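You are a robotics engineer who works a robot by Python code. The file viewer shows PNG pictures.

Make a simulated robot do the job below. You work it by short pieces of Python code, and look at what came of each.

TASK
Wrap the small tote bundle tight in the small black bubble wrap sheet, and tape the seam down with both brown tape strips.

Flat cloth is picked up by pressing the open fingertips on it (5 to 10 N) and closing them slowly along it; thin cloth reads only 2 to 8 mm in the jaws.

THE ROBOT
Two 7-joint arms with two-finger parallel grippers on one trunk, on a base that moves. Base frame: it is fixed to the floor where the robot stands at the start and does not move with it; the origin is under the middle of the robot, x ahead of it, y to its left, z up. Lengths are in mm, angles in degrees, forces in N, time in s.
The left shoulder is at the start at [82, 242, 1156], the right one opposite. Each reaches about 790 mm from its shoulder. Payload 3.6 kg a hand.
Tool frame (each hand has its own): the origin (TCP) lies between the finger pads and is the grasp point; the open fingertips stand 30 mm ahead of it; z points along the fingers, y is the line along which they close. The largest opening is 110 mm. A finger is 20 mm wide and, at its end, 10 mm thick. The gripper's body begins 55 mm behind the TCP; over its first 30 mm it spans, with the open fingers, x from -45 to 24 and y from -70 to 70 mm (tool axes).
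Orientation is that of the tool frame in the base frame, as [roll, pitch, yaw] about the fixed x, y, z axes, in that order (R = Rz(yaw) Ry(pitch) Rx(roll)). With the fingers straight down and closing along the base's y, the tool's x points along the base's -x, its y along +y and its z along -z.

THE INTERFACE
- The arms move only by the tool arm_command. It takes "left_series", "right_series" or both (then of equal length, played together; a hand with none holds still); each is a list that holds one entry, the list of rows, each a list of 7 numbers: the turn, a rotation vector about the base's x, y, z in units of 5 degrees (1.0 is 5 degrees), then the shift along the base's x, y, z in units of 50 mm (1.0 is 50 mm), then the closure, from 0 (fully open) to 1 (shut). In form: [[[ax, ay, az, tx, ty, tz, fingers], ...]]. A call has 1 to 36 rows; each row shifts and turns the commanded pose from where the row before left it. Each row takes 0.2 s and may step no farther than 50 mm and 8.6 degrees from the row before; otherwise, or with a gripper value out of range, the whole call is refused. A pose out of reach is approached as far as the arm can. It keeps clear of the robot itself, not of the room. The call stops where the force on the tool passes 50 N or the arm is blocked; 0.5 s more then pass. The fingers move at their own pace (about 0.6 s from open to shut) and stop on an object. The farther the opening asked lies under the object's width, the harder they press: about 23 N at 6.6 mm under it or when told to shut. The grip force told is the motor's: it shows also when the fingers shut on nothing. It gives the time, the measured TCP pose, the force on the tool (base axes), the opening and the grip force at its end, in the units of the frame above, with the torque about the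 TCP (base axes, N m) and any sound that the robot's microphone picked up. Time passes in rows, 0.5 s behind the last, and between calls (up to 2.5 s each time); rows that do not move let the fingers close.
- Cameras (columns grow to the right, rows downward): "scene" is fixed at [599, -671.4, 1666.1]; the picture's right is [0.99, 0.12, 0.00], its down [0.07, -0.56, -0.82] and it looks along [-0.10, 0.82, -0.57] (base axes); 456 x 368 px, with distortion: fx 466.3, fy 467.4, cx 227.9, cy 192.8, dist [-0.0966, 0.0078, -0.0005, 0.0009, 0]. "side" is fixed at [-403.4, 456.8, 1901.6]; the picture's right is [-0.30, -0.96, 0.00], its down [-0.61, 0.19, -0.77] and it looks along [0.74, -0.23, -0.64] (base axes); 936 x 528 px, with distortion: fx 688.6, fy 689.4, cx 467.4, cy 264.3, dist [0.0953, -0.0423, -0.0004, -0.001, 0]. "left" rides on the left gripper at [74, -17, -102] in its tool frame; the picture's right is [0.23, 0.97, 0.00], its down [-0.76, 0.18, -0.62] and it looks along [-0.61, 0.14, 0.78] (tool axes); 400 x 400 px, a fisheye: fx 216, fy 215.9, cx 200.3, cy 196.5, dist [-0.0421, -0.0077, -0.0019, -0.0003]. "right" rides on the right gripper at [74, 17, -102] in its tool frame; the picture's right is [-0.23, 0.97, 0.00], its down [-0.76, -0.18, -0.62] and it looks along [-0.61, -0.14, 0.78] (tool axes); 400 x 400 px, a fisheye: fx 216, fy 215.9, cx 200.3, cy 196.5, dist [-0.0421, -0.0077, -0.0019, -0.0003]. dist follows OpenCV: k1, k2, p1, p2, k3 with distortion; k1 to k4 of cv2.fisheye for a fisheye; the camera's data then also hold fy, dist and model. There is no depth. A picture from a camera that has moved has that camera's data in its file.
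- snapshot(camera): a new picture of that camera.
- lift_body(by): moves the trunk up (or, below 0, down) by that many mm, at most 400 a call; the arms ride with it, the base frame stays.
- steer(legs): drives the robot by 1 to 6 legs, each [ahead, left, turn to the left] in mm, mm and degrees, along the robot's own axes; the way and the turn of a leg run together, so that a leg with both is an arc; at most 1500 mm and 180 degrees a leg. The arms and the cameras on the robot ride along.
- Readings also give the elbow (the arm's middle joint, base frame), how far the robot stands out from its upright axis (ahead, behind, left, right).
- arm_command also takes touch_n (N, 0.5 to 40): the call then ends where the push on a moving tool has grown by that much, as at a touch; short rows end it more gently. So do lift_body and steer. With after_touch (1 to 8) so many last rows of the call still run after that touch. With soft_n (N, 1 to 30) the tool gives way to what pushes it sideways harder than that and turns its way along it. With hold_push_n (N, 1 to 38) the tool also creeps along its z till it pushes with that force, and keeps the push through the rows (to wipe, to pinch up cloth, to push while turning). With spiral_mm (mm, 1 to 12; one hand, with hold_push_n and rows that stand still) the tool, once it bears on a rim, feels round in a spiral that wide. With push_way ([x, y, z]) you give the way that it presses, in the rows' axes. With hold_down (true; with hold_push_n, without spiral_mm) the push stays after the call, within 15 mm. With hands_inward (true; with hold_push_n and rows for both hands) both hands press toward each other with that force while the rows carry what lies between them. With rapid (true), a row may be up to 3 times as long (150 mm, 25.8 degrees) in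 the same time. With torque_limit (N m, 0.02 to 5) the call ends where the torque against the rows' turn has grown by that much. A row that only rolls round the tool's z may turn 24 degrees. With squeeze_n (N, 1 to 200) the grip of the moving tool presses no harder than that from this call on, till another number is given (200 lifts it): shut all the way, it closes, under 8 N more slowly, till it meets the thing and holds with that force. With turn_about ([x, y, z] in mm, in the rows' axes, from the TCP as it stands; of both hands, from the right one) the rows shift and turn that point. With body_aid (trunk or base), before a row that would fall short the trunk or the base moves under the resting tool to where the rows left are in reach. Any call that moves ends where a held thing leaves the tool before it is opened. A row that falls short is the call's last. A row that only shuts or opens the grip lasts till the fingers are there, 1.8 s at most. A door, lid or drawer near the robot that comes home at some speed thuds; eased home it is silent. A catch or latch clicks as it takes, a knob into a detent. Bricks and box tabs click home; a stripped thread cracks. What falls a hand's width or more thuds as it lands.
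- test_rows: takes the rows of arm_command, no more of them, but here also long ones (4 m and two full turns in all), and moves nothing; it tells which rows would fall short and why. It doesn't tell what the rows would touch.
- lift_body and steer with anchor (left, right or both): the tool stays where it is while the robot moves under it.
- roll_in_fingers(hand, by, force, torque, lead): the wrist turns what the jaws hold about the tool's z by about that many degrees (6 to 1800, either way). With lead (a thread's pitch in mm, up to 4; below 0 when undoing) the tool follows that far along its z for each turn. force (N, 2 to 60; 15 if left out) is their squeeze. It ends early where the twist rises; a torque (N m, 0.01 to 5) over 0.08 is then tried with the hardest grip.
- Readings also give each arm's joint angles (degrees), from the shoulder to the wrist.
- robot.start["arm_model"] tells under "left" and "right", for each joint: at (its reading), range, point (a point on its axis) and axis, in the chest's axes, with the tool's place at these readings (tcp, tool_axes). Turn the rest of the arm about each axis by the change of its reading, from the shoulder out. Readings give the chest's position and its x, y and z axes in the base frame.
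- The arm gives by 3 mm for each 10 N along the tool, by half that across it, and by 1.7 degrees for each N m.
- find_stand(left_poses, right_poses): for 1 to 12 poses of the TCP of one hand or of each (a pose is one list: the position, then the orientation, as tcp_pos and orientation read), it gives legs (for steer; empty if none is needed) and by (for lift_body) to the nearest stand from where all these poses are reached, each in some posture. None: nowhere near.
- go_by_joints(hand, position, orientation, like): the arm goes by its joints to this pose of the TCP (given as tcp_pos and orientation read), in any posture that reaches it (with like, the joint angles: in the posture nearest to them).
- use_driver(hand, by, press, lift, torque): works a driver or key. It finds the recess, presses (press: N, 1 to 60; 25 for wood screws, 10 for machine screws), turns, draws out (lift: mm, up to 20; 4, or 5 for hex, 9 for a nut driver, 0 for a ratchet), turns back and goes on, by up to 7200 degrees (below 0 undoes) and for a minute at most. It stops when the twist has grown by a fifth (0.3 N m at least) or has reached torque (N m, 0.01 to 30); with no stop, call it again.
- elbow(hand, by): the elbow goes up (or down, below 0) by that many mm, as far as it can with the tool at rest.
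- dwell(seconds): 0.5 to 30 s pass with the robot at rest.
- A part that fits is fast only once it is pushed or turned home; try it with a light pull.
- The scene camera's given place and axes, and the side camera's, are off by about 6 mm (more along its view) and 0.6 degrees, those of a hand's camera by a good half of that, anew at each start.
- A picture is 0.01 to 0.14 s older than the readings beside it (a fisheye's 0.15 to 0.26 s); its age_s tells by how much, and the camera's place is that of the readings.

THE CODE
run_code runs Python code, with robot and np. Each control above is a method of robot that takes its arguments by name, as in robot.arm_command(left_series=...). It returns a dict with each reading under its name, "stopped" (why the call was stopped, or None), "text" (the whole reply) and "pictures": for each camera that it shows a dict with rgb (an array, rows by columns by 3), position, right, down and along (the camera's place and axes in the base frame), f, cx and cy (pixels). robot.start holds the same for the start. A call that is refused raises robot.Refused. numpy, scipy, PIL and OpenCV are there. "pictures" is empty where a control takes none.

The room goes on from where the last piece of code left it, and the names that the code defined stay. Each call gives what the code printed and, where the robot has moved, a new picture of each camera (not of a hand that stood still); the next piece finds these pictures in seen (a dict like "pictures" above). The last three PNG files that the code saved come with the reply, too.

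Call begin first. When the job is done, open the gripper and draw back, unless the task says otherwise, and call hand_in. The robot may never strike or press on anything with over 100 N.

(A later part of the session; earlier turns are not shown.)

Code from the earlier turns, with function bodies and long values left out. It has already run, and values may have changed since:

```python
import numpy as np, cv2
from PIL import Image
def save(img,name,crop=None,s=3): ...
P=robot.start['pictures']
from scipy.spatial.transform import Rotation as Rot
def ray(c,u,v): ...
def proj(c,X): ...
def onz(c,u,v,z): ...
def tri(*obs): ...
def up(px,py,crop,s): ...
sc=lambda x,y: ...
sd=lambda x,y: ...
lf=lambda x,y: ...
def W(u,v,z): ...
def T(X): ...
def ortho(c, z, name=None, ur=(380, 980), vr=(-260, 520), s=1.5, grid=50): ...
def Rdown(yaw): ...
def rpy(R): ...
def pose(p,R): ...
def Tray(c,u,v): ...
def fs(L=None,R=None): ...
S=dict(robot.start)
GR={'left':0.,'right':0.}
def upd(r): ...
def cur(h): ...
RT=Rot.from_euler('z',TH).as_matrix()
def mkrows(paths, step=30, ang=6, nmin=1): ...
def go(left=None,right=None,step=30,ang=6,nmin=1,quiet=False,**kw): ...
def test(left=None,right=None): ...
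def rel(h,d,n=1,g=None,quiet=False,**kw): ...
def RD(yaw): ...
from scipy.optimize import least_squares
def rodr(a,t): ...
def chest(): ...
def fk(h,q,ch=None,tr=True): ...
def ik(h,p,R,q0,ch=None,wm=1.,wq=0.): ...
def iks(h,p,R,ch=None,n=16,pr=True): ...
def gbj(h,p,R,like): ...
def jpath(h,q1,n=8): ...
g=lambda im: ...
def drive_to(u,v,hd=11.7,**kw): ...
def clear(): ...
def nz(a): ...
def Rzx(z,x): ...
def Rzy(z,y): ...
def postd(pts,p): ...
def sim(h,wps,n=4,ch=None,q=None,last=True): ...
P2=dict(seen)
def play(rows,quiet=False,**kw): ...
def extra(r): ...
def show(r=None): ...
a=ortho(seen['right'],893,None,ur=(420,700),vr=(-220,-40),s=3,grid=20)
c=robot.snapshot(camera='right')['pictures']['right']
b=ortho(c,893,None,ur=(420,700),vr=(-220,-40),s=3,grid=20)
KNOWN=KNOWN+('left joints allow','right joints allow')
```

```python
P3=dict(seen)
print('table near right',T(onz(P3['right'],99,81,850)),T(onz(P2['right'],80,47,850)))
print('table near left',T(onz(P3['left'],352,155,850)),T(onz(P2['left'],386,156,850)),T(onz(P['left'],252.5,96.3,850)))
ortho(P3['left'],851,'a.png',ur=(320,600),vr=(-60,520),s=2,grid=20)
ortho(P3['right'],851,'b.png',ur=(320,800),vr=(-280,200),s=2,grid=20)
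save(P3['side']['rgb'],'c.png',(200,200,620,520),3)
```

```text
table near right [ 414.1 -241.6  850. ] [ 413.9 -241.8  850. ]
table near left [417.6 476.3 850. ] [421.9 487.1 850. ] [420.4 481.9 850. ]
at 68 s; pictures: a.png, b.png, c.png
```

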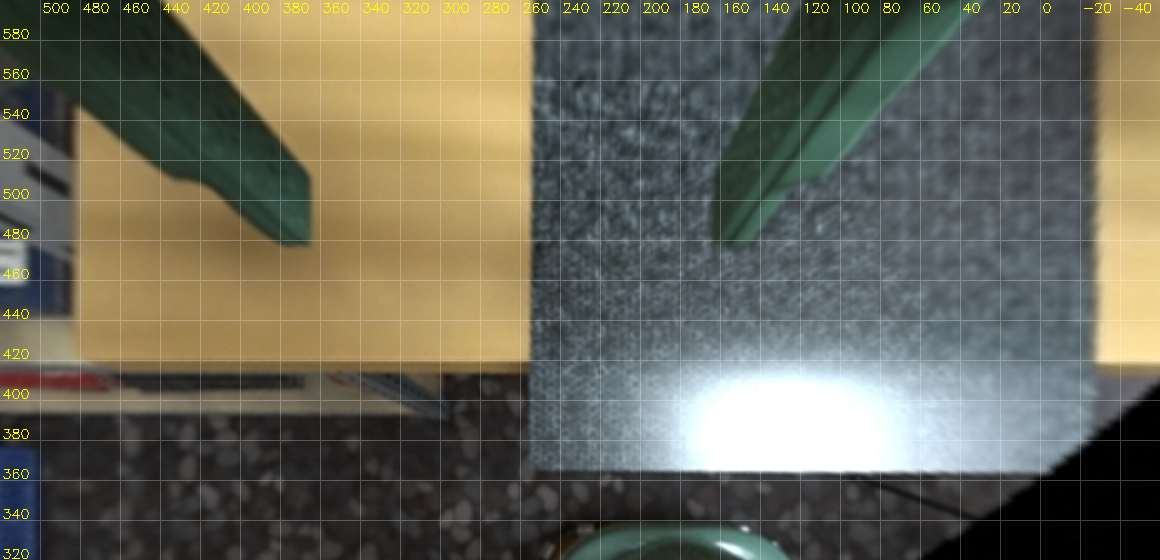

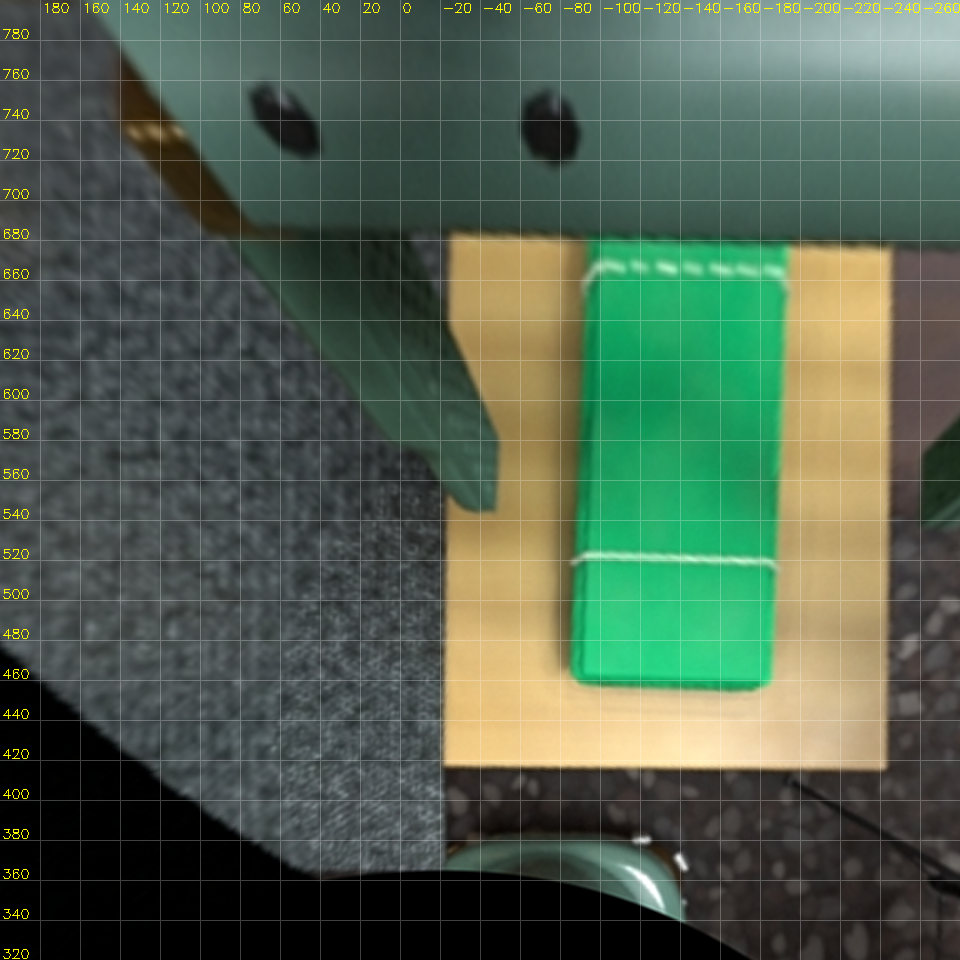

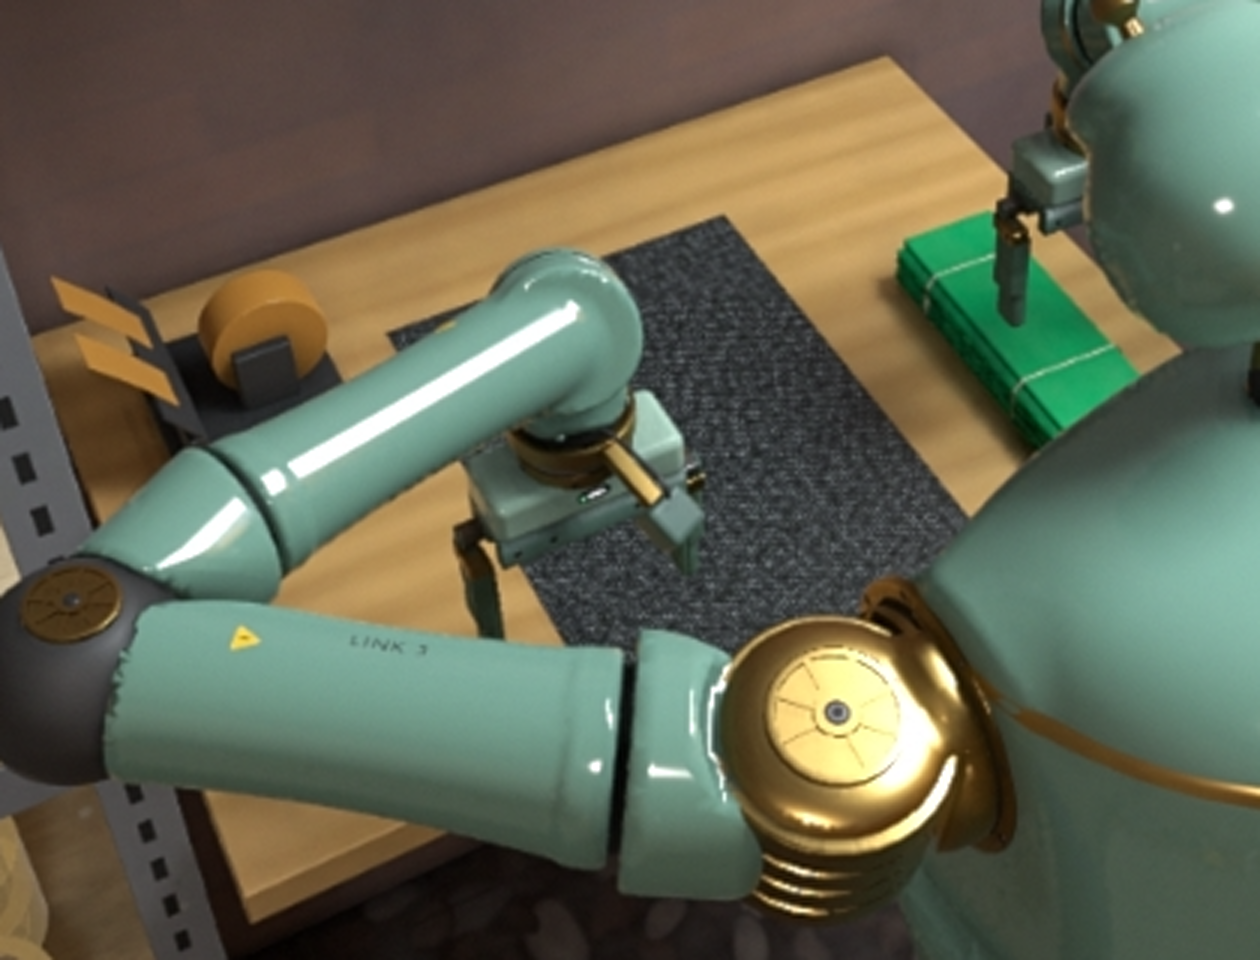

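```python
def adj(c,x):
    c=dict(c);R=Rot.from_rotvec(np.radians(x[3:6])).as_matrix()
    c['position']=c['position']+x[:3]
    for k in('right','down','along'): c[k]=R@c[k]
    return c
def pts_(y):
    uf,us=y
    return dict(tnl=W(420,483,850),tnr=W(419,-243,850),tfl=W(uf,483,850),tfr=W(uf,-243,850),snl=W(452,254.5,852),snr=W(452,-23,852),sfl=W(us,254.5,852),sfr=W(us,-23,852),
      Lr=W(437.7,194,948),Rr=W(502,-200.4,972.5),Rl=W(500,-72,972.5))
OS=dict(sfr=sc(862,631)[1:],snl=sc(114,391)[1:],sfl=sc(730,357)[1:],tfr=sc(1075,934)[1:],tnl=sc(68,223)[1:],tfl=sc(694,195)[1:],Lr=up(208,444,(150,180),5),Rr=up(553,722,(150,180),5))
OD=dict(sfr=sd(706,186)[1:],snr=sd(1000,552)[1:],tfr=sd(918,86)[1:],tnr=sd(1297,465)[1:],tnl=sd(279,925)[1:],Rl=up(1012,322,(200,200),3))
def res(x):
    p=pts_(x[12:]);a=adj(P['scene'],x[:6]);b=adj(P['side'],x[6:12])
    r=[(proj(a,p[k])[0]-OS[k])/.7 for k in OS]+[(proj(b,p[k])[0]-OD[k])/.9 for k in OD]
    return np.r_[np.concatenate(r),x[:3]/8,x[3:6]/.6,x[6:9]/8,x[9:12]/.6]
s=least_squares(res,np.r_[np.zeros(12),935,900]);print(s.x.round(2),s.fun.round(1))
CAL={'scene':s.x[:6],'side':s.x[6:12]}
def C(name,d=None):
    c=(d or seen)[name];return adj(c,CAL[name]) if name in CAL else c
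sc=lambda x,y:(C('scene',P),*up(x,y,(170,120),4))
sd3=lambda x,y:(C('side',P),*up(x,y,(200,200),3))
for n,a,b in[('t1 tip near',(480,80),(88,368)),('t1 tip far',(526,79),(75,333)),('t2 tip near',(557,77),(63,310)),('t2 tip far',(604,76),(51,276)),('t2 base far',(610,169),(141,316)),('t2 base near',(564,171),(153,349)),('t1 base far',(531,173),(165,373)),('t1 base near',(485,175),(178,407))]:
    X,e=tri(sc(*a),sd3(*b));print(n,T(X),e)
```

```text
[-4.6970e+01  9.5200e+00  1.2480e+02 -3.7700e+00  2.5700e+00 -4.5000e+00
 -4.5600e+00 -5.4000e-01  3.7000e+00 -2.0000e-02 -3.0000e-02 -7.0000e-02
  9.3989e+02  9.0254e+02] [  3.8   3.1   8.5  23.8  -3.1   4.8   5.2  -7.1  -0.4  20.6  -9.9   1.
  10.6 -63.6 -14.4  16.8   0.7  -0.7   2.   -0.7  -1.    0.1   0.    1.3
  -0.3   0.2  -1.4  -0.3  -5.9   1.2  15.6  -6.3   4.3  -7.5  -0.6  -0.1
   0.5  -0.   -0.   -0.1]
t1 tip near [756.1 469.5 987.3] [16.6, 16.6]
t1 tip far [794.5 468.1 984.3] [15.6, 15.6]
t2 tip near [821.4 469.1 982.5] [14.8, 14.8]
t2 tip far [861.1 467.3 979.6] [13.9, 13.9]
t2 base far [855.4 419.7 923.6] [11.9, 11.9]
t2 base near [817.  422.  925.7] [12.5, 12.5]
t1 base far [788.9 421.8 927.6] [13.2, 13.2]
t1 base near [751.  423.6 930.1] [13.6, 13.6]
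at 68 s; pictures: none, as the robot has not moved
```

```python
_p=pts_
def pts_(y):
    d=_p(y);d['Lr']=W(428.5,50.3,851);d['Rr']=W(563,-200.4,936);return d
s=least_squares(res,np.r_[np.zeros(12),935,900]);print(s.x.round(2),s.fun.round(1))
CAL={'scene':s.x[:6],'side':s.x[6:12]}
for n,a,b in[('t1 tip near',(480,80),(88,368)),('t1 tip far',(526,79),(75,333)),('t2 tip near',(557,77),(63,310)),('t2 tip far',(604,76),(51,276)),('t2 base far',(610,169),(141,316)),('t2 base near',(564,171),(153,349)),('t1 base far',(531,173),(165,373)),('t1 base near',(485,175),(178,407))]:
    X,e=tri(sc(*a),sd3(*b));print(n,T(X),e)
def snap(name):
    c=robot.snapshot(camera=name)['pictures'][name];return adj(c,CAL[name]) if name in CAL else c
```

```text
[ 5.1900e+00 -7.2300e+00 -3.7700e+00 -4.7000e-01  2.0000e-02  8.0000e-02
 -4.1000e-01  2.1100e+00  4.7200e+00 -1.1000e-01  1.5000e-01 -1.7000e-01
  9.3589e+02  8.9752e+02] [ 0.4  1.1  0.2  0.   0.1  0.9 -0.  -0.7 -0.3 -1.  -0.3 -0.7 -0.1  0.9
  0.  -0.3  1.1 -0.2  1.8 -0.9 -0.6  0.3 -0.2  1.  -0.5  0.3 -1.4 -0.6
  0.6 -0.9 -0.5 -0.8  0.   0.1 -0.1  0.3  0.6 -0.2  0.3 -0.3]
t1 tip near [744.3 464.1 974.2] [0.8, 0.8]
t1 tip far [780.2 463.2 974.2] [0.9, 0.9]
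t2 tip near [805.1 464.4 974.5] [1.1, 1.1]
t2 tip far [842.  463.1 974.6] [1.1, 1.1]
t2 base far [840.9 415.9 918.5] [0.5, 0.5]
t2 base near [805.3 417.7 917.5] [0.7, 0.7]
t1 base far [779.2 417.1 917.2] [0.5, 0.5]
t1 base near [743.8 418.4 916.6] [0.9, 0.9]
at 68 s; pictures: none, as the robot has not moved
```

```python
def cl(w): return 1-w/110.
wp=[(W(566,-136,950),Rdown(-2.5)),(W(560,-40,950),Rdown(45)),(W(542,116,930),Rdown(90)),(W(542,116,885),Rdown(90))]
sim('right',wp)
go(left=(W(410,330,1000),Rdown(0)),right=(W(566,-136,945),Rdown(-2.5)),quiet=True)
r=go(right=(W(566,-136,885),Rdown(-2.5)),step=5,touch_n=4)
if not r['stopped']:
    for w in(84,78,72):
        r=play({'right':[[0,0,0,0,0,0,cl(w)]]*4},quiet=True);print(w,S['right_grip_width'],S['right_gripper_force'])
    r=rel('right',(0,0,20),n=4)
```

```text
r [ 566. -136.  950.] err 0.0 margin 29 post 637 elb [ 417. -384. 1156.] wrist [ 566. -136. 1140.] [ 101   39  -93  103  123 -105  101]
r [560. -40. 950.] err 0.0 margin 41 post 544 elb [ 453. -309. 1143.] wrist [ 560.  -40. 1140.] [  98   23  -90   97  123 -109   64]
r [542. 116. 930.] err 0.0 margin 19 post 387 elb [ 461. -162. 1119.] wrist [ 542.  116. 1120.] [  93   -4  -88   76  119 -111   25]
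r [542. 116. 885.] err 0.0 margin 19 post 387 elb [ 455. -160. 1086.] wrist [ 542.  116. 1075.] [  87   -4  -88   74  111 -108   23]
L [410.3 328.3 999.2] z [ 0.  0. -1.] y [0. 1. 0.] F [-0.1 -0.8 -0.4] w 110.0 gf 0.0 elb [ 243.  564. 1179.] q [ 117   77 -100  138  133 -111   97]
R [ 566.9 -137.8  884.1] z [ 0.01 -0.   -1.  ] y [ 0.05  1.   -0.  ] F [-0.3  0.2 -0.2] w 109.9 gf 0.0 elb [ 416. -376. 1134.] q [  97   38 -100  101  113  -94   96]
84 85.5 5.2
78 79.7 5.8
72 74.9 10.1
L [410.4 328.3 999.2] z [ 0. -0. -1.] y [0. 1. 0.] F [ 1.1 -0.2 -0.1] w 110.0 gf 0.1 elb [ 247.  567. 1178.] q [ 117   77 -100  138  133 -111   97]
R [ 568.6 -139.   905.1] z [ 0.01  0.   -1.  ] y [0.04 1.   0.01] F [ 0.5 -0.4 -1.4] w 74.9 gf 10.0 elb [ 417. -380. 1148.] q [  99   38 -100  102  116  -96   96]
at 76 s; pictures: scene, right, left, side
```

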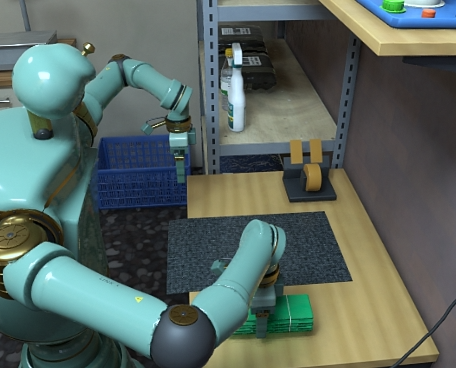

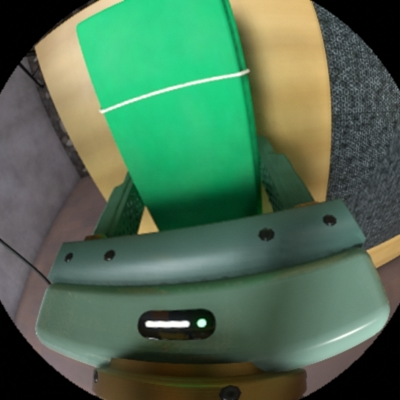

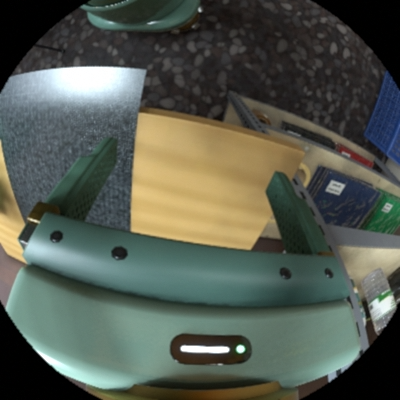

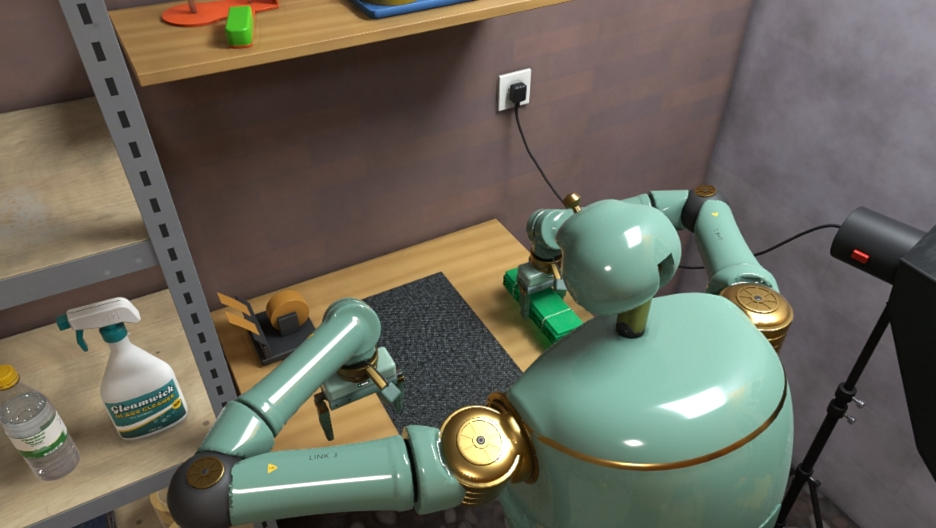

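```python
r=go(right=[(W(560,-40,915),Rdown(45)),(W(552,116,910),Rdown(90))],step=20,ang=5)
if not r['stopped']:
    r=rel('right',(0,0,-28),n=14,touch_n=3)
c=snap('scene');save(c['rgb'],'a.png',(150,170,400,330),5)
c=snap('right');ortho(c,895,'b.png',ur=(440,660),vr=(-60,280),s=3,grid=20);
```

```text
L [410.5 328.2 999.2] z [ 0. -0. -1.] y [0. 1. 0.] F [ 0.5 -0.5 -0.7] w 110.0 gf 0.1 elb [ 247.  567. 1178.] q [ 117   77 -100  138  133 -111   97]
R [550.3 116.4 910.3] z [-0.  0. -1.] y [-1. -0.  0.] F [ 0.5 -0.  -1.1] w 74.9 gf 9.7 elb [ 457. -157. 1113.] q [  92   -5  -89   72  116 -108   22]
>> stopped in row 13 (right hand): the force on the tool changed by as much as was asked; the commanded pose now lies on the row's line, as far along as the tool got
L [410.3 328.4 999.1] z [ 0.  0. -1.] y [0. 1. 0.] F [-0.3 -0.4  0.7] w 110.0 gf 0.1 elb [ 245.  565. 1180.] q [ 117   77 -100  138  133 -111   97]
R [550.2 118.2 886.9] z [-0.  0. -1.] y [-1.  0.  0.] F [ 0.1  0.2 -0.7] w 74.9 gf 10.0 elb [ 453. -154. 1098.] q [  89   -5  -90   71  113 -106   20]
at 84 s; pictures: scene, right, side, a.png, b.png
```

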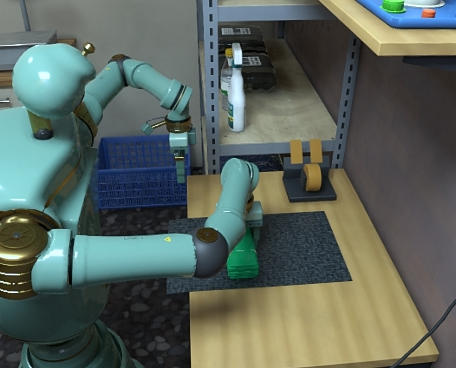

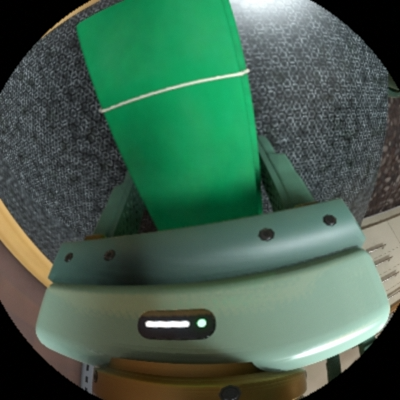

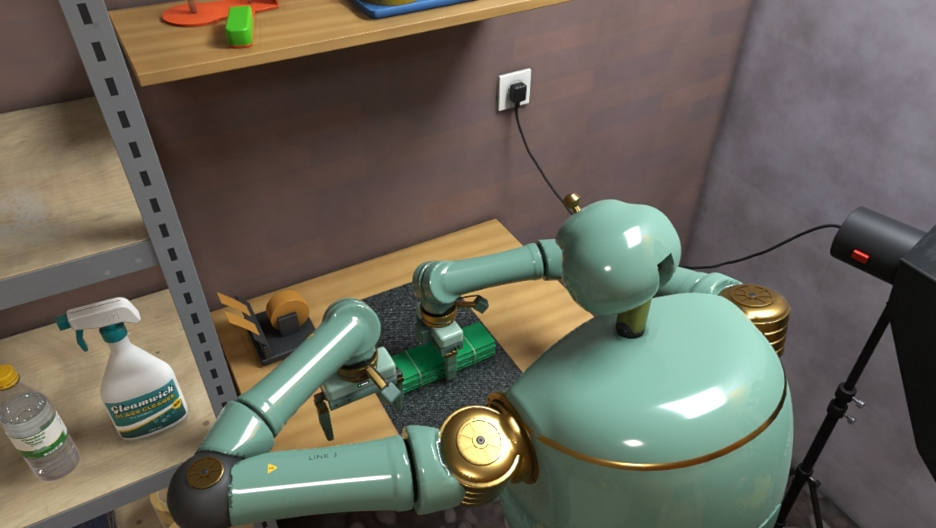

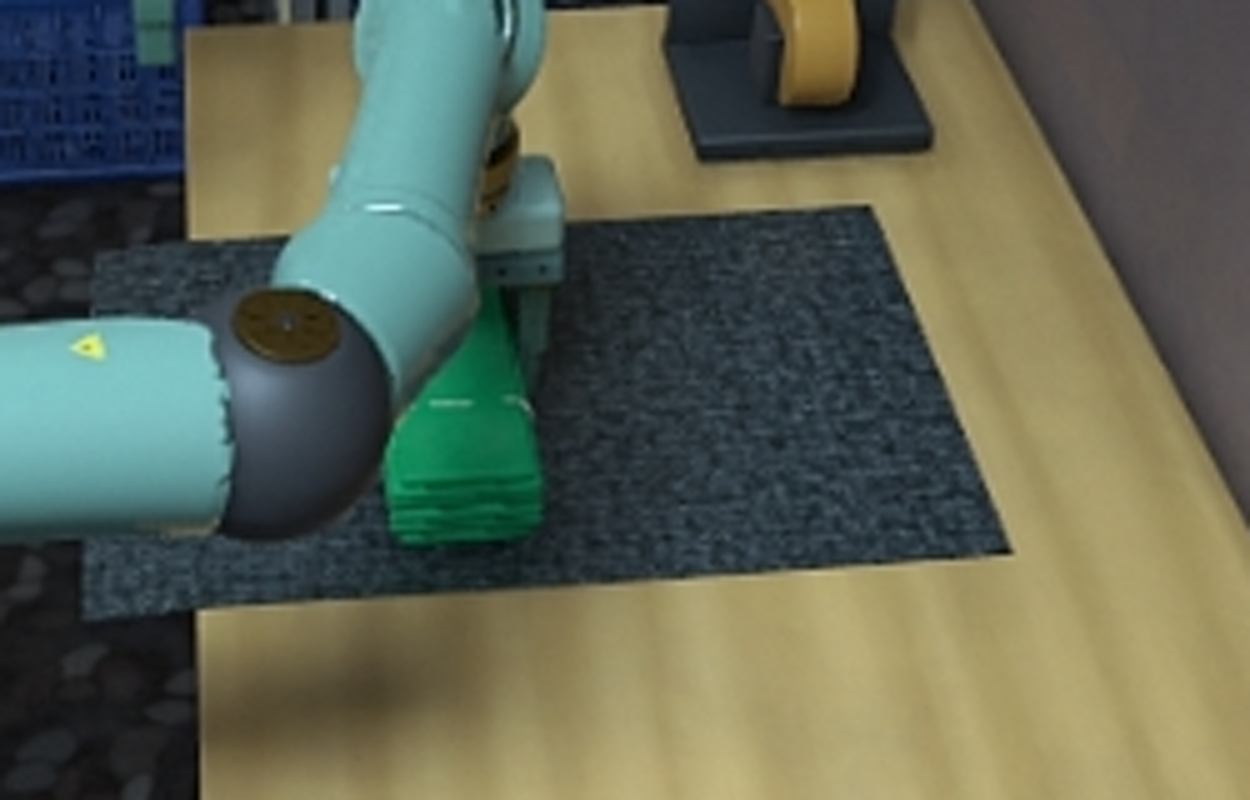

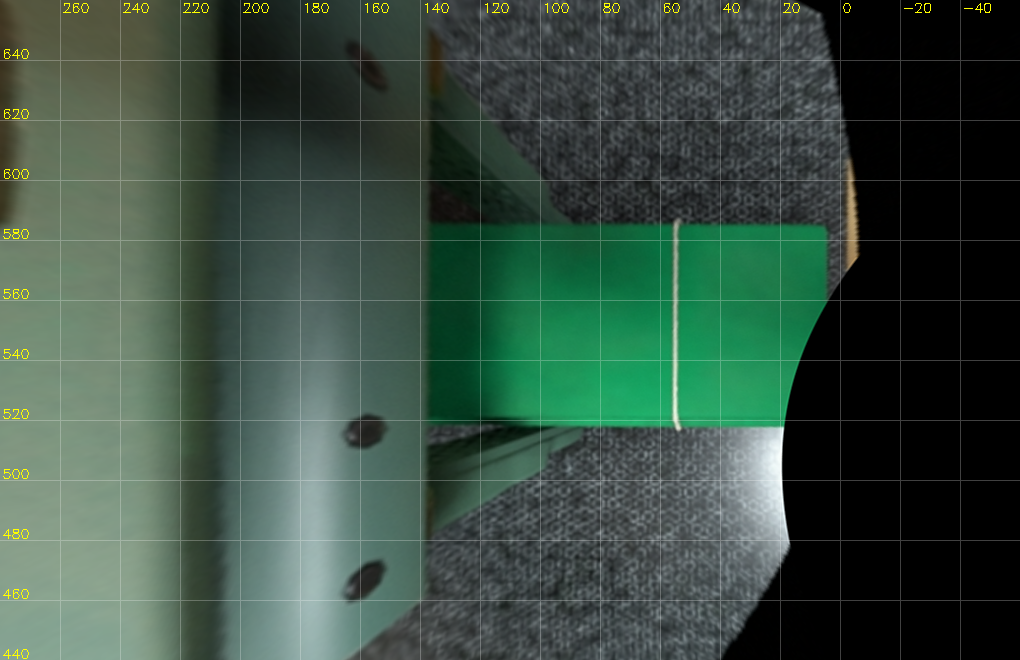

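```python
play({'right':[[0,0,0,0,0,0,cl(92)]]*2+[[0,0,0,0,0,0,0]]*2},quiet=True)
go(right=[(W(550,118,945),None),(W(550,118,945),None,cl(30))],quiet=True)
r=go(right=(W(550,118,915),None),step=2,touch_n=2.5)
go(right=[(W(550,118,960),None),(W(550,118,1040),None,0)],quiet=True)
c=snap('right');ortho(c,852,'a.png',ur=(340,760),vr=(-80,320),s=2.5,grid=20)
c=snap('side');ortho(c,852,'b.png',ur=(340,860),vr=(-80,320),s=2,grid=20);
```

```text
>> stopped in row 11 (right hand): the force on the tool changed by as much as was asked; the commanded pose now lies on the row's line, as far along as the tool got
L [410.2 328.3 999.1] z [ 0. -0. -1.] y [0. 1. 0.] F [ 0.   0.6 -0.6] w 110.0 gf 0.1 elb [ 246.  567. 1179.] q [ 117   77 -100  138  133 -111   97]
R [551.8 119.1 930.9] z [ 0.  0. -1.] y [-1.  0.  0.] F [-0.8 -0.2  2.1] w 30.4 gf 0.1 elb [ 457. -156. 1124.] q [  94   -5  -88   72  119 -110   23]
at 91 s; pictures: scene, right, side, a.png, b.png
```

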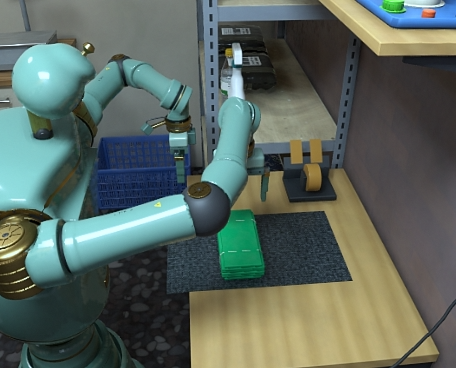

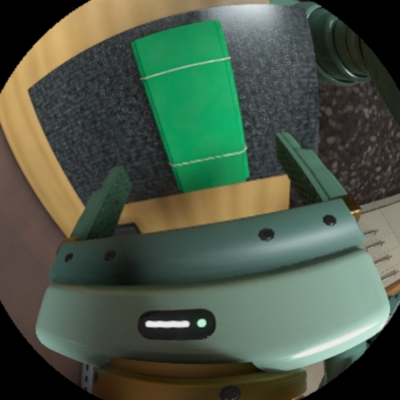

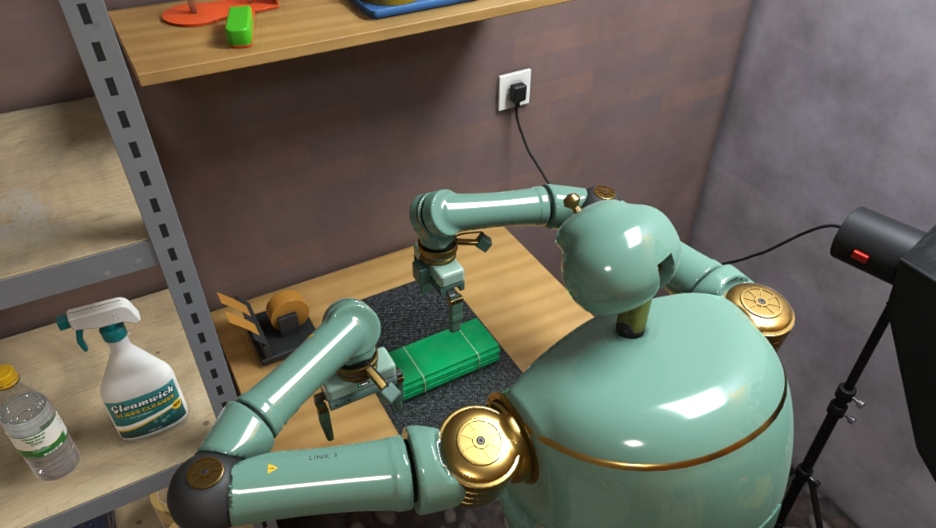

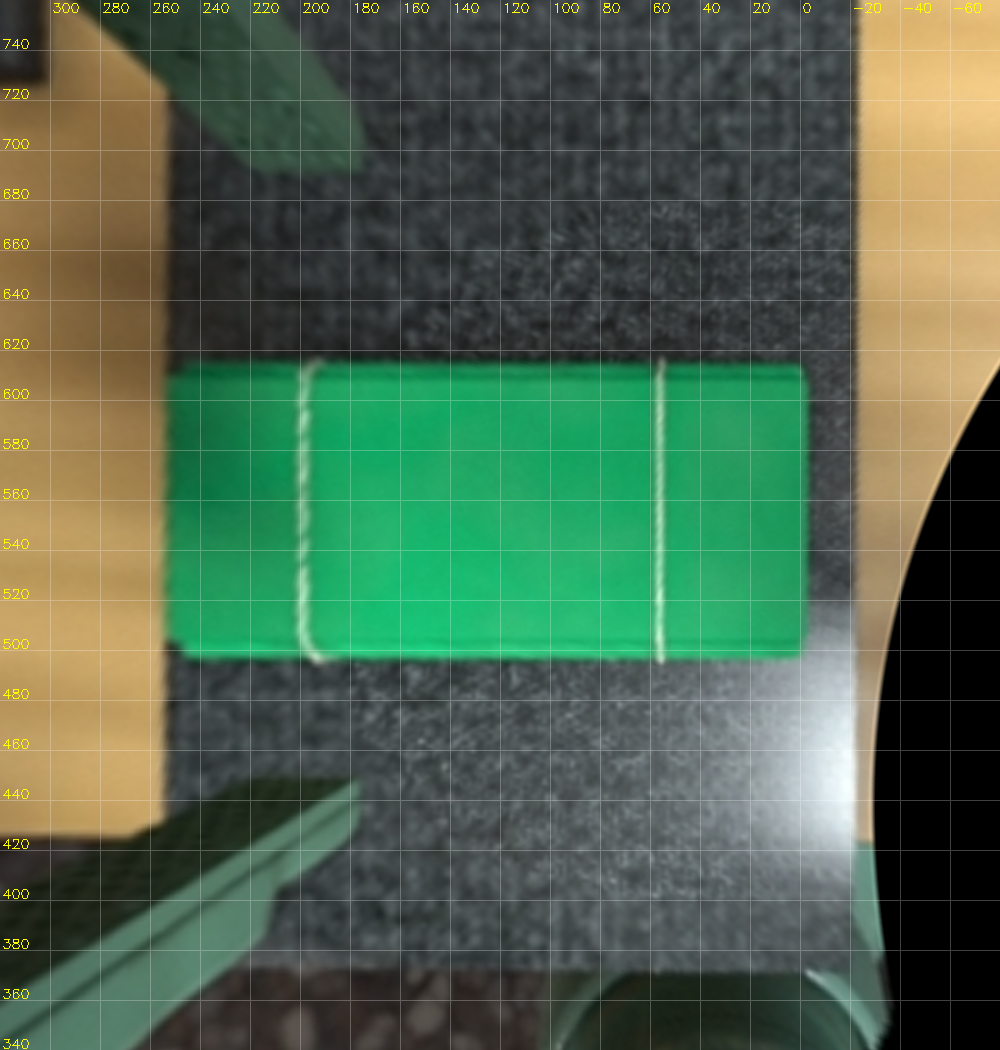

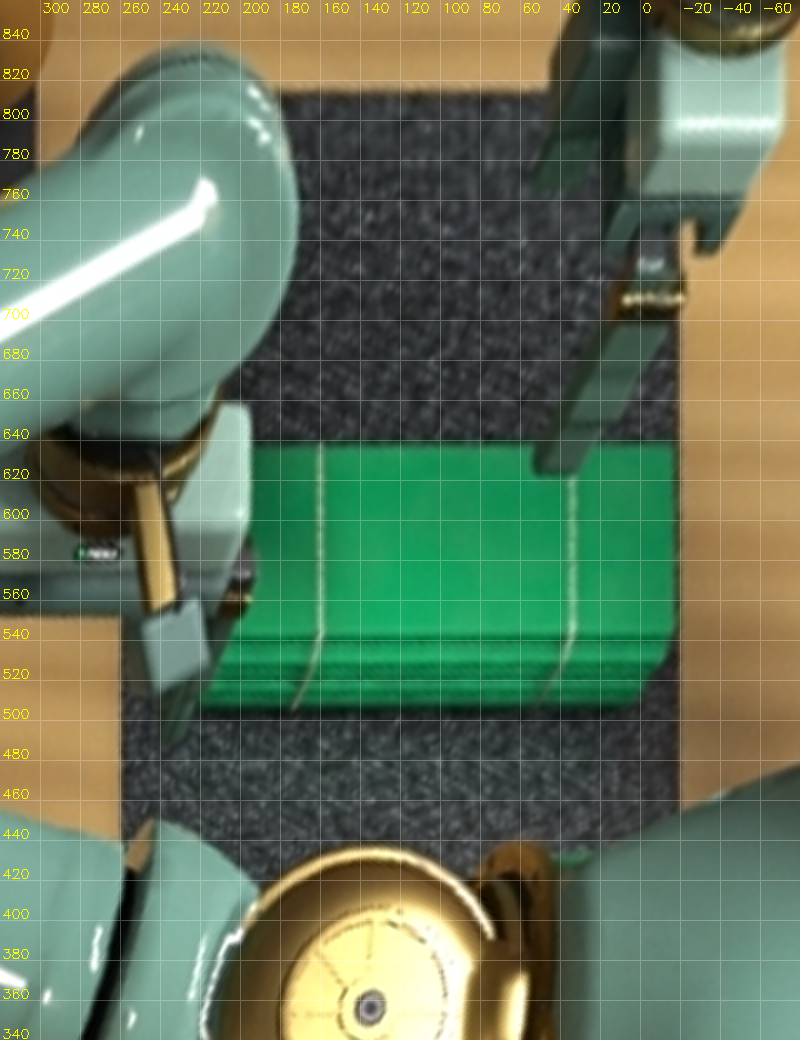

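```python
go(right=(W(560,-120,1040),Rdown(60)),quiet=True)
drive_to(-20,40)
def Rtilt(el,h='left',side=0.):
    # tool pointing +u, el deg below horizontal (90 = down, >90 = back toward robot); jaws close in the u-z plane; camera on the outer side; side = lean outward (deg)
    e=np.radians(el);s=np.radians(side);sg=1 if h=='left' else -1
    z=np.array([np.cos(e)*np.cos(s),-sg*np.sin(s),-np.sin(e)*np.cos(s)])
    return Rzx(z,(0,sg,0))
def tip(p,R,d=30): return W(*p)-d*R[:,2]
Rg=Rtilt(38,'left',15)
wp=[(W(330,250,980),Rtilt(70,'left',10)),(tip((391,116,853),Rg,90),Rg),(tip((391,116,853),Rg),Rg),(tip((480,116,960),Rtilt(60)),Rtilt(60)),(tip((590,116,910),Rtilt(100)),Rtilt(100))]
sim('left',wp);test(left=wp)
```

```text
L [319.8 343.1 998.8] z [ 0. -0. -1.] y [0. 1. 0.] F [-0.2 -0.9  0.6] w 110.0 gf 0.2 elb [ 156.  578. 1180.] q [ 117   77 -100  138  133 -111   97]
R [ 468.3 -105.2 1042.5] z [ 0.   -0.01 -1.  ] y [-0.87  0.5  -0.01] F [0.2 0.3 0. ] w 110.1 gf 0.0 elb [ 328. -356. 1205.] q [ 111   36  -91  102  138 -115   45]
base [-18.4  42.7   0. ] 12.0 chest [  41.6   42.1 1157.9]
l [330. 250. 980.] err 32.2 margin 1 post 243 elb [ 214.  514. 1009.] wrist [ 304.  284. 1160.] [  50   50  -32  143  121 -137   29]
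l [322. 139. 906.] err 63.7 margin 1 post 260 elb [-54. 236. 866.] wrist [197. 166. 992.] [-16  -6 -29 143   5 -79 -60]
l [368. 124. 871.] err 25.9 margin 1 post 396 elb [ 32. 342. 848.] wrist [224. 173. 984.] [  1  14 -37 140  12 -87 -33]
l [465. 116. 986.] err 11.3 margin 1 post 387 elb [203. 156. 908.] wrist [ 370.  116. 1141.] [  35  -22  -20  120   47 -163  -10]
l [595. 116. 940.] err 30.9 margin 1 post 313 elb [ 359.  216. 1092.] wrist [ 628.  116. 1127.] [  83  -11  -26   31   84 -145   -9]
left hand would fall short: row 5, 6, 7, 8, 9, 10, 11, 12, 13, 14, 15, 16, 17, 25, 26, 27, 28 (row 5: joint 4 at its end (1 is at the shoulder); short by 8.0 mm and 8.0 degrees; another posture of the arm reaches the last pose; with body_aid the robot looks for a place from which the rows are in reach)
at 94 s; pictures: scene, right, left, side
```

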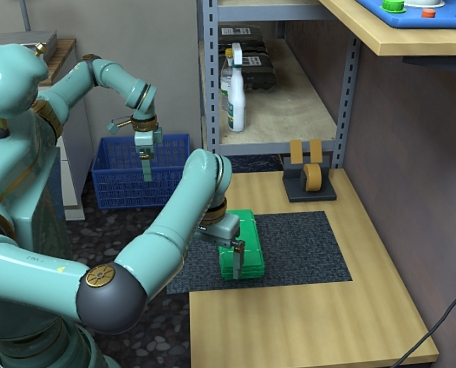

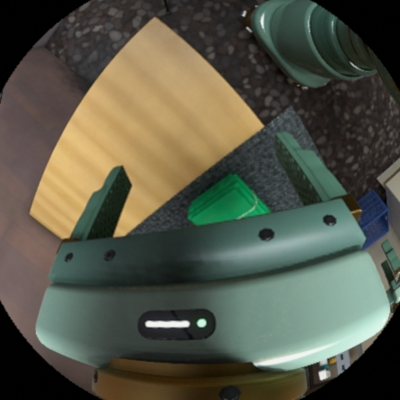

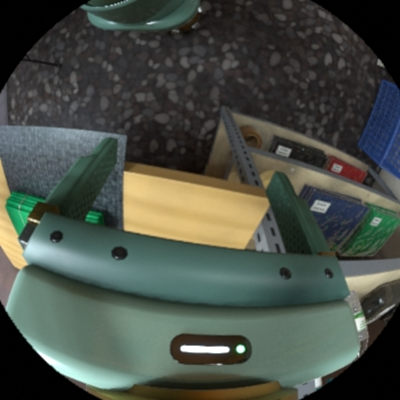

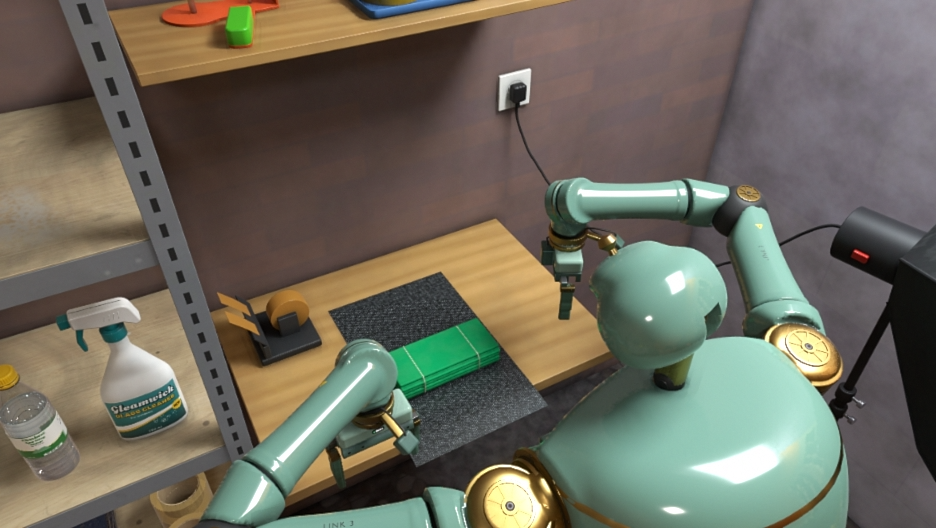

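```python
Rg=Rtilt(35,'left',38)
wp=[(W(370,300,990),Rtilt(80,'left',25)),(W(350,220,930),Rtilt(50,'left',38)),(tip((391,116,853),Rg,90),Rg),(tip((391,116,853),Rg),Rg),(tip((480,116,960),Rtilt(60,'left',35)),Rtilt(60,'left',35)),(tip((590,116,910),Rtilt(100,'left',35)),Rtilt(100,'left',35))]
sim('left',wp);test(left=wp);
```

```text
l [370. 300. 990.] err 0.0 margin 4 post 188 elb [ 138.  587. 1143.] wrist [ 340.  380. 1160.] [ 86  80 -73 132 121 -80 -19]
l [350. 220. 930.] err 12.9 margin 1 post 214 elb [ 102.  580. 1061.] wrist [ 266.  342. 1039.] [ 23  74 -38 143  61 -42 -28]
l [333. 171. 894.] err 17.9 margin 1 post 283 elb [ 67. 538. 972.] wrist [218. 291. 969.] [  6  58 -40 143  19 -41 -24]
l [372. 134. 867.] err 1.4 margin 1 post 331 elb [ 97. 497. 928.] wrist [249. 252. 952.] [ 15  47 -47 136  22 -47 -27]
l [468. 133. 981.] err 0.0 margin 7 post 207 elb [ 259.  480. 1014.] wrist [ 390.  242. 1116.] [ 61  43 -51 124  85 -81  -9]
l [594. 133. 934.] err 0.0 margin 34 post 171 elb [ 352.  344. 1060.] wrist [ 621.  242. 1088.] [  79   15  -53   50  125 -110  -23]
left hand would fall short: row 16, 17, 18, 19, 29, 30 (row 16: joint 4 at its end (1 is at the shoulder); short by 21.0 mm and 7.0 degrees; another posture of the arm reaches the last pose; with body_aid the robot looks for a place from which the rows are in reach)
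at 94 s; pictures: scene, side
```

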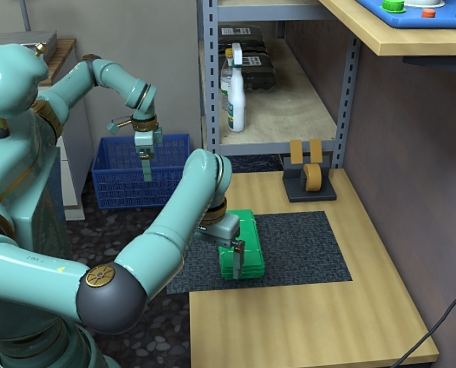

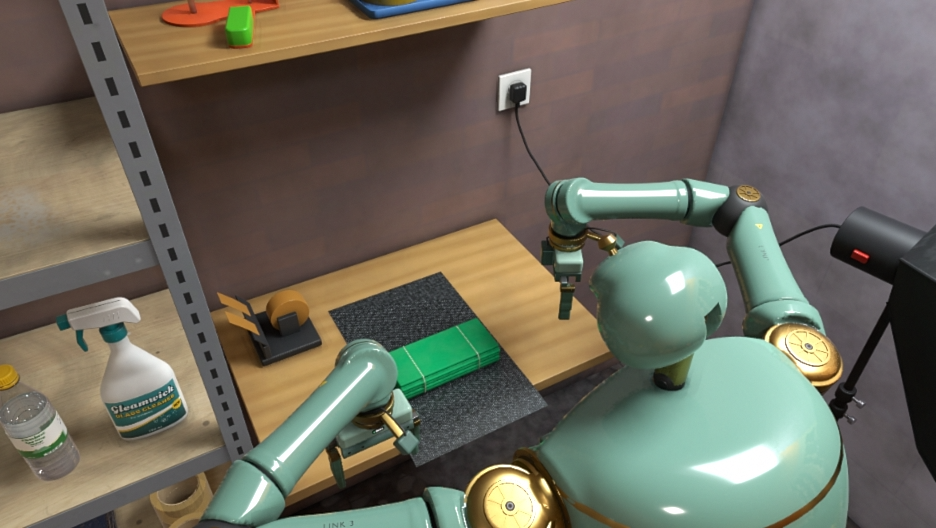

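```python
r=upd(robot.lift_body(by=70));show(r);print(T(S['chest position']),S['chest axes'])
wp=[(W(390,290,1000),Rtilt(80,'left',25)),(W(365,200,925),Rtilt(50,'left',38)),(tip((391,116,853),Rg,80),Rg),(tip((391,116,853),Rg),Rg),(tip((480,116,960),Rtilt(60,'left',35)),Rtilt(60,'left',35)),(tip((590,116,910),Rtilt(95,'left',35)),Rtilt(95,'left',35))]
sim('left',wp);test(left=wp);
```

```text
L [ 323.2  343.9 1067.6] z [-0.  0. -1.] y [0. 1. 0.] F [-0.   0.4 -0.8] w 110.0 gf 0.0 elb [ 151.  575. 1229.] q [  97   74  -83  134  134 -117   99]
R [ 470.  -104.8 1109.2] z [-0.01 -0.01 -1.  ] y [-0.87  0.5   0.  ] F [-0.   0.4 -0.5] w 110.1 gf 0.0 elb [ 310. -348. 1298.] q [ 112   33  -98   96  138 -109   37]
[  21.2   40.8 1229.6] [[0.9716, 0.2076, -0.1136], [-0.2089, 0.9779, -0.0001], [0.1111, 0.0238, 0.9935]]
l [ 390.  290. 1000.] err 0.0 margin 10 post 181 elb [ 151.  571. 1177.] wrist [ 360.  370. 1170.] [ 68  72 -69 123 111 -76 -24]
l [365. 200. 925.] err 0.0 margin 11 post 208 elb [ 114.  556. 1093.] wrist [ 269.  317. 1040.] [ 31  65 -60 132  44 -37 -23]
l [339. 165. 889.] err 0.0 margin 12 post 297 elb [  59.  520. 1024.] wrist [217. 282. 975.] [  7  53 -50 130   7 -31 -22]
l [372. 134. 867.] err 0.0 margin 16 post 335 elb [ 87. 487. 995.] wrist [249. 252. 952.] [ 14  45 -54 121  10 -32 -25]
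l [468. 133. 981.] err 0.0 margin 21 post 225 elb [ 228.  478. 1071.] wrist [ 390.  242. 1116.] [ 53  43 -58 115  75 -67 -20]
l [592. 133. 934.] err 0.0 margin 33 post 192 elb [ 327.  318. 1109.] wrist [ 606.  242. 1090.] [  71   10  -50   39  113 -100  -41]
every row is in reach
at 96 s; pictures: scene, right, left, side
```

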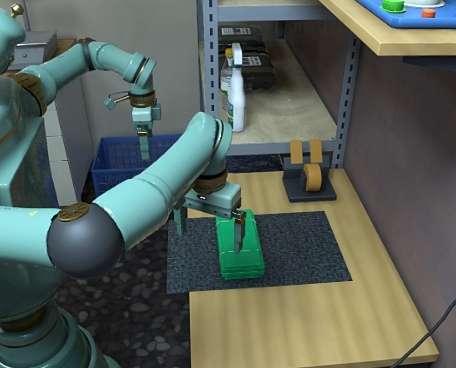

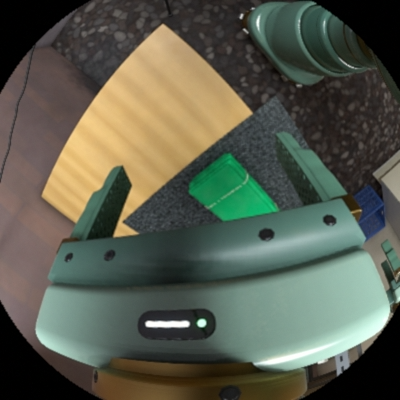

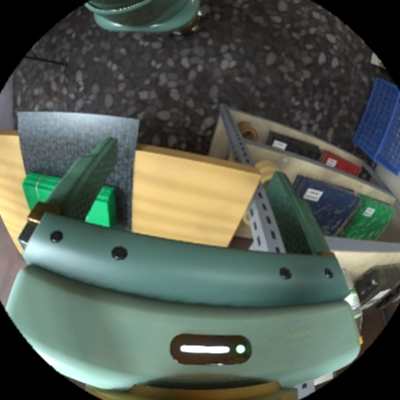

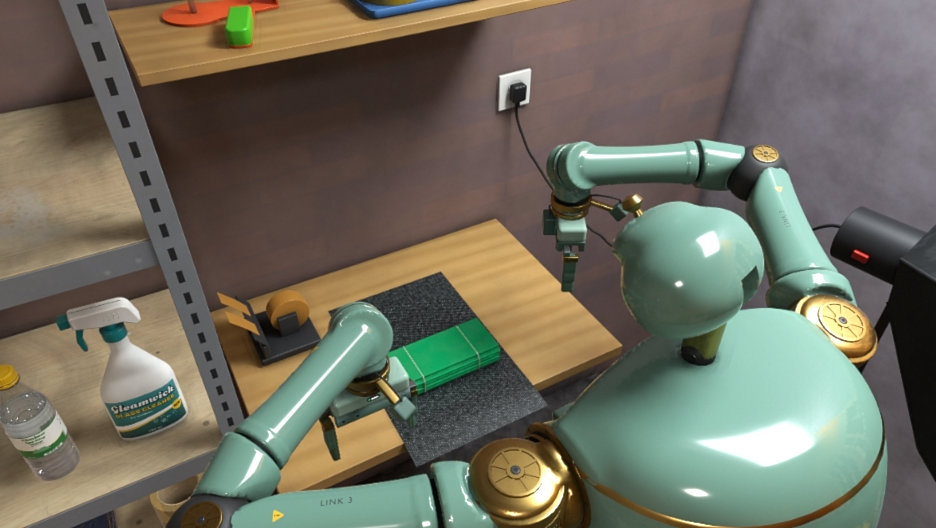

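```python
Rv=Rtilt(90,'right',45)
sim('right',[(W(520,-110,945),Rv)])
go(right=(W(520,-110,945),Rv),quiet=True)
go(left=[wp[0]+(cl(70),),wp[1],(tip((391,116,853),Rg,65),Rg)])
def look(scn=(150,170,400,330),s=4):
    c=snap('scene');a=cv2.resize(np.ascontiguousarray(c['rgb'][scn[1]:scn[3],scn[0]:scn[2]]),None,fx=s,fy=s,interpolation=cv2.INTER_CUBIC)
    Image.fromarray(gam(a)).save('a.png')
def gam(im,g=.7): return (255*(im/255.)**g).astype(np.uint8)
def lookh(h,name,crop=(0,0,400,270),s=3):
    c=snap(h);save(gam(c['rgb']),name,crop,s);return c
look();lookh('right','b.png');lookh('left','c.png');
```

```text
r [ 520. -110.  945.] err 0.0 margin 38 post 610 elb [ 258. -368. 1075.] wrist [ 520. -244. 1079.] [ 57  37 -52  78 123 -86 -40]
L [350.9 157.2 881.2] z [ 0.64 -0.62 -0.45] y [ 0.57 -0.    0.82] F [ 0.3  0.1 -0.4] w 69.6 gf 0.1 elb [  91.  522. 1030.] q [ 17  54 -60 127   0 -32 -10]
R [ 518.9 -110.1  946.8] z [ 0.01  0.71 -0.7 ] y [-1.    0.01 -0.01] F [ 0.1 -0.5  0.2] w 110.1 gf 0.1 elb [ 268. -384. 1111.] q [ 67  42 -69  79 130 -74 -46]
at 103 s; pictures: scene, right, left, side, a.png, b.png, c.png
```

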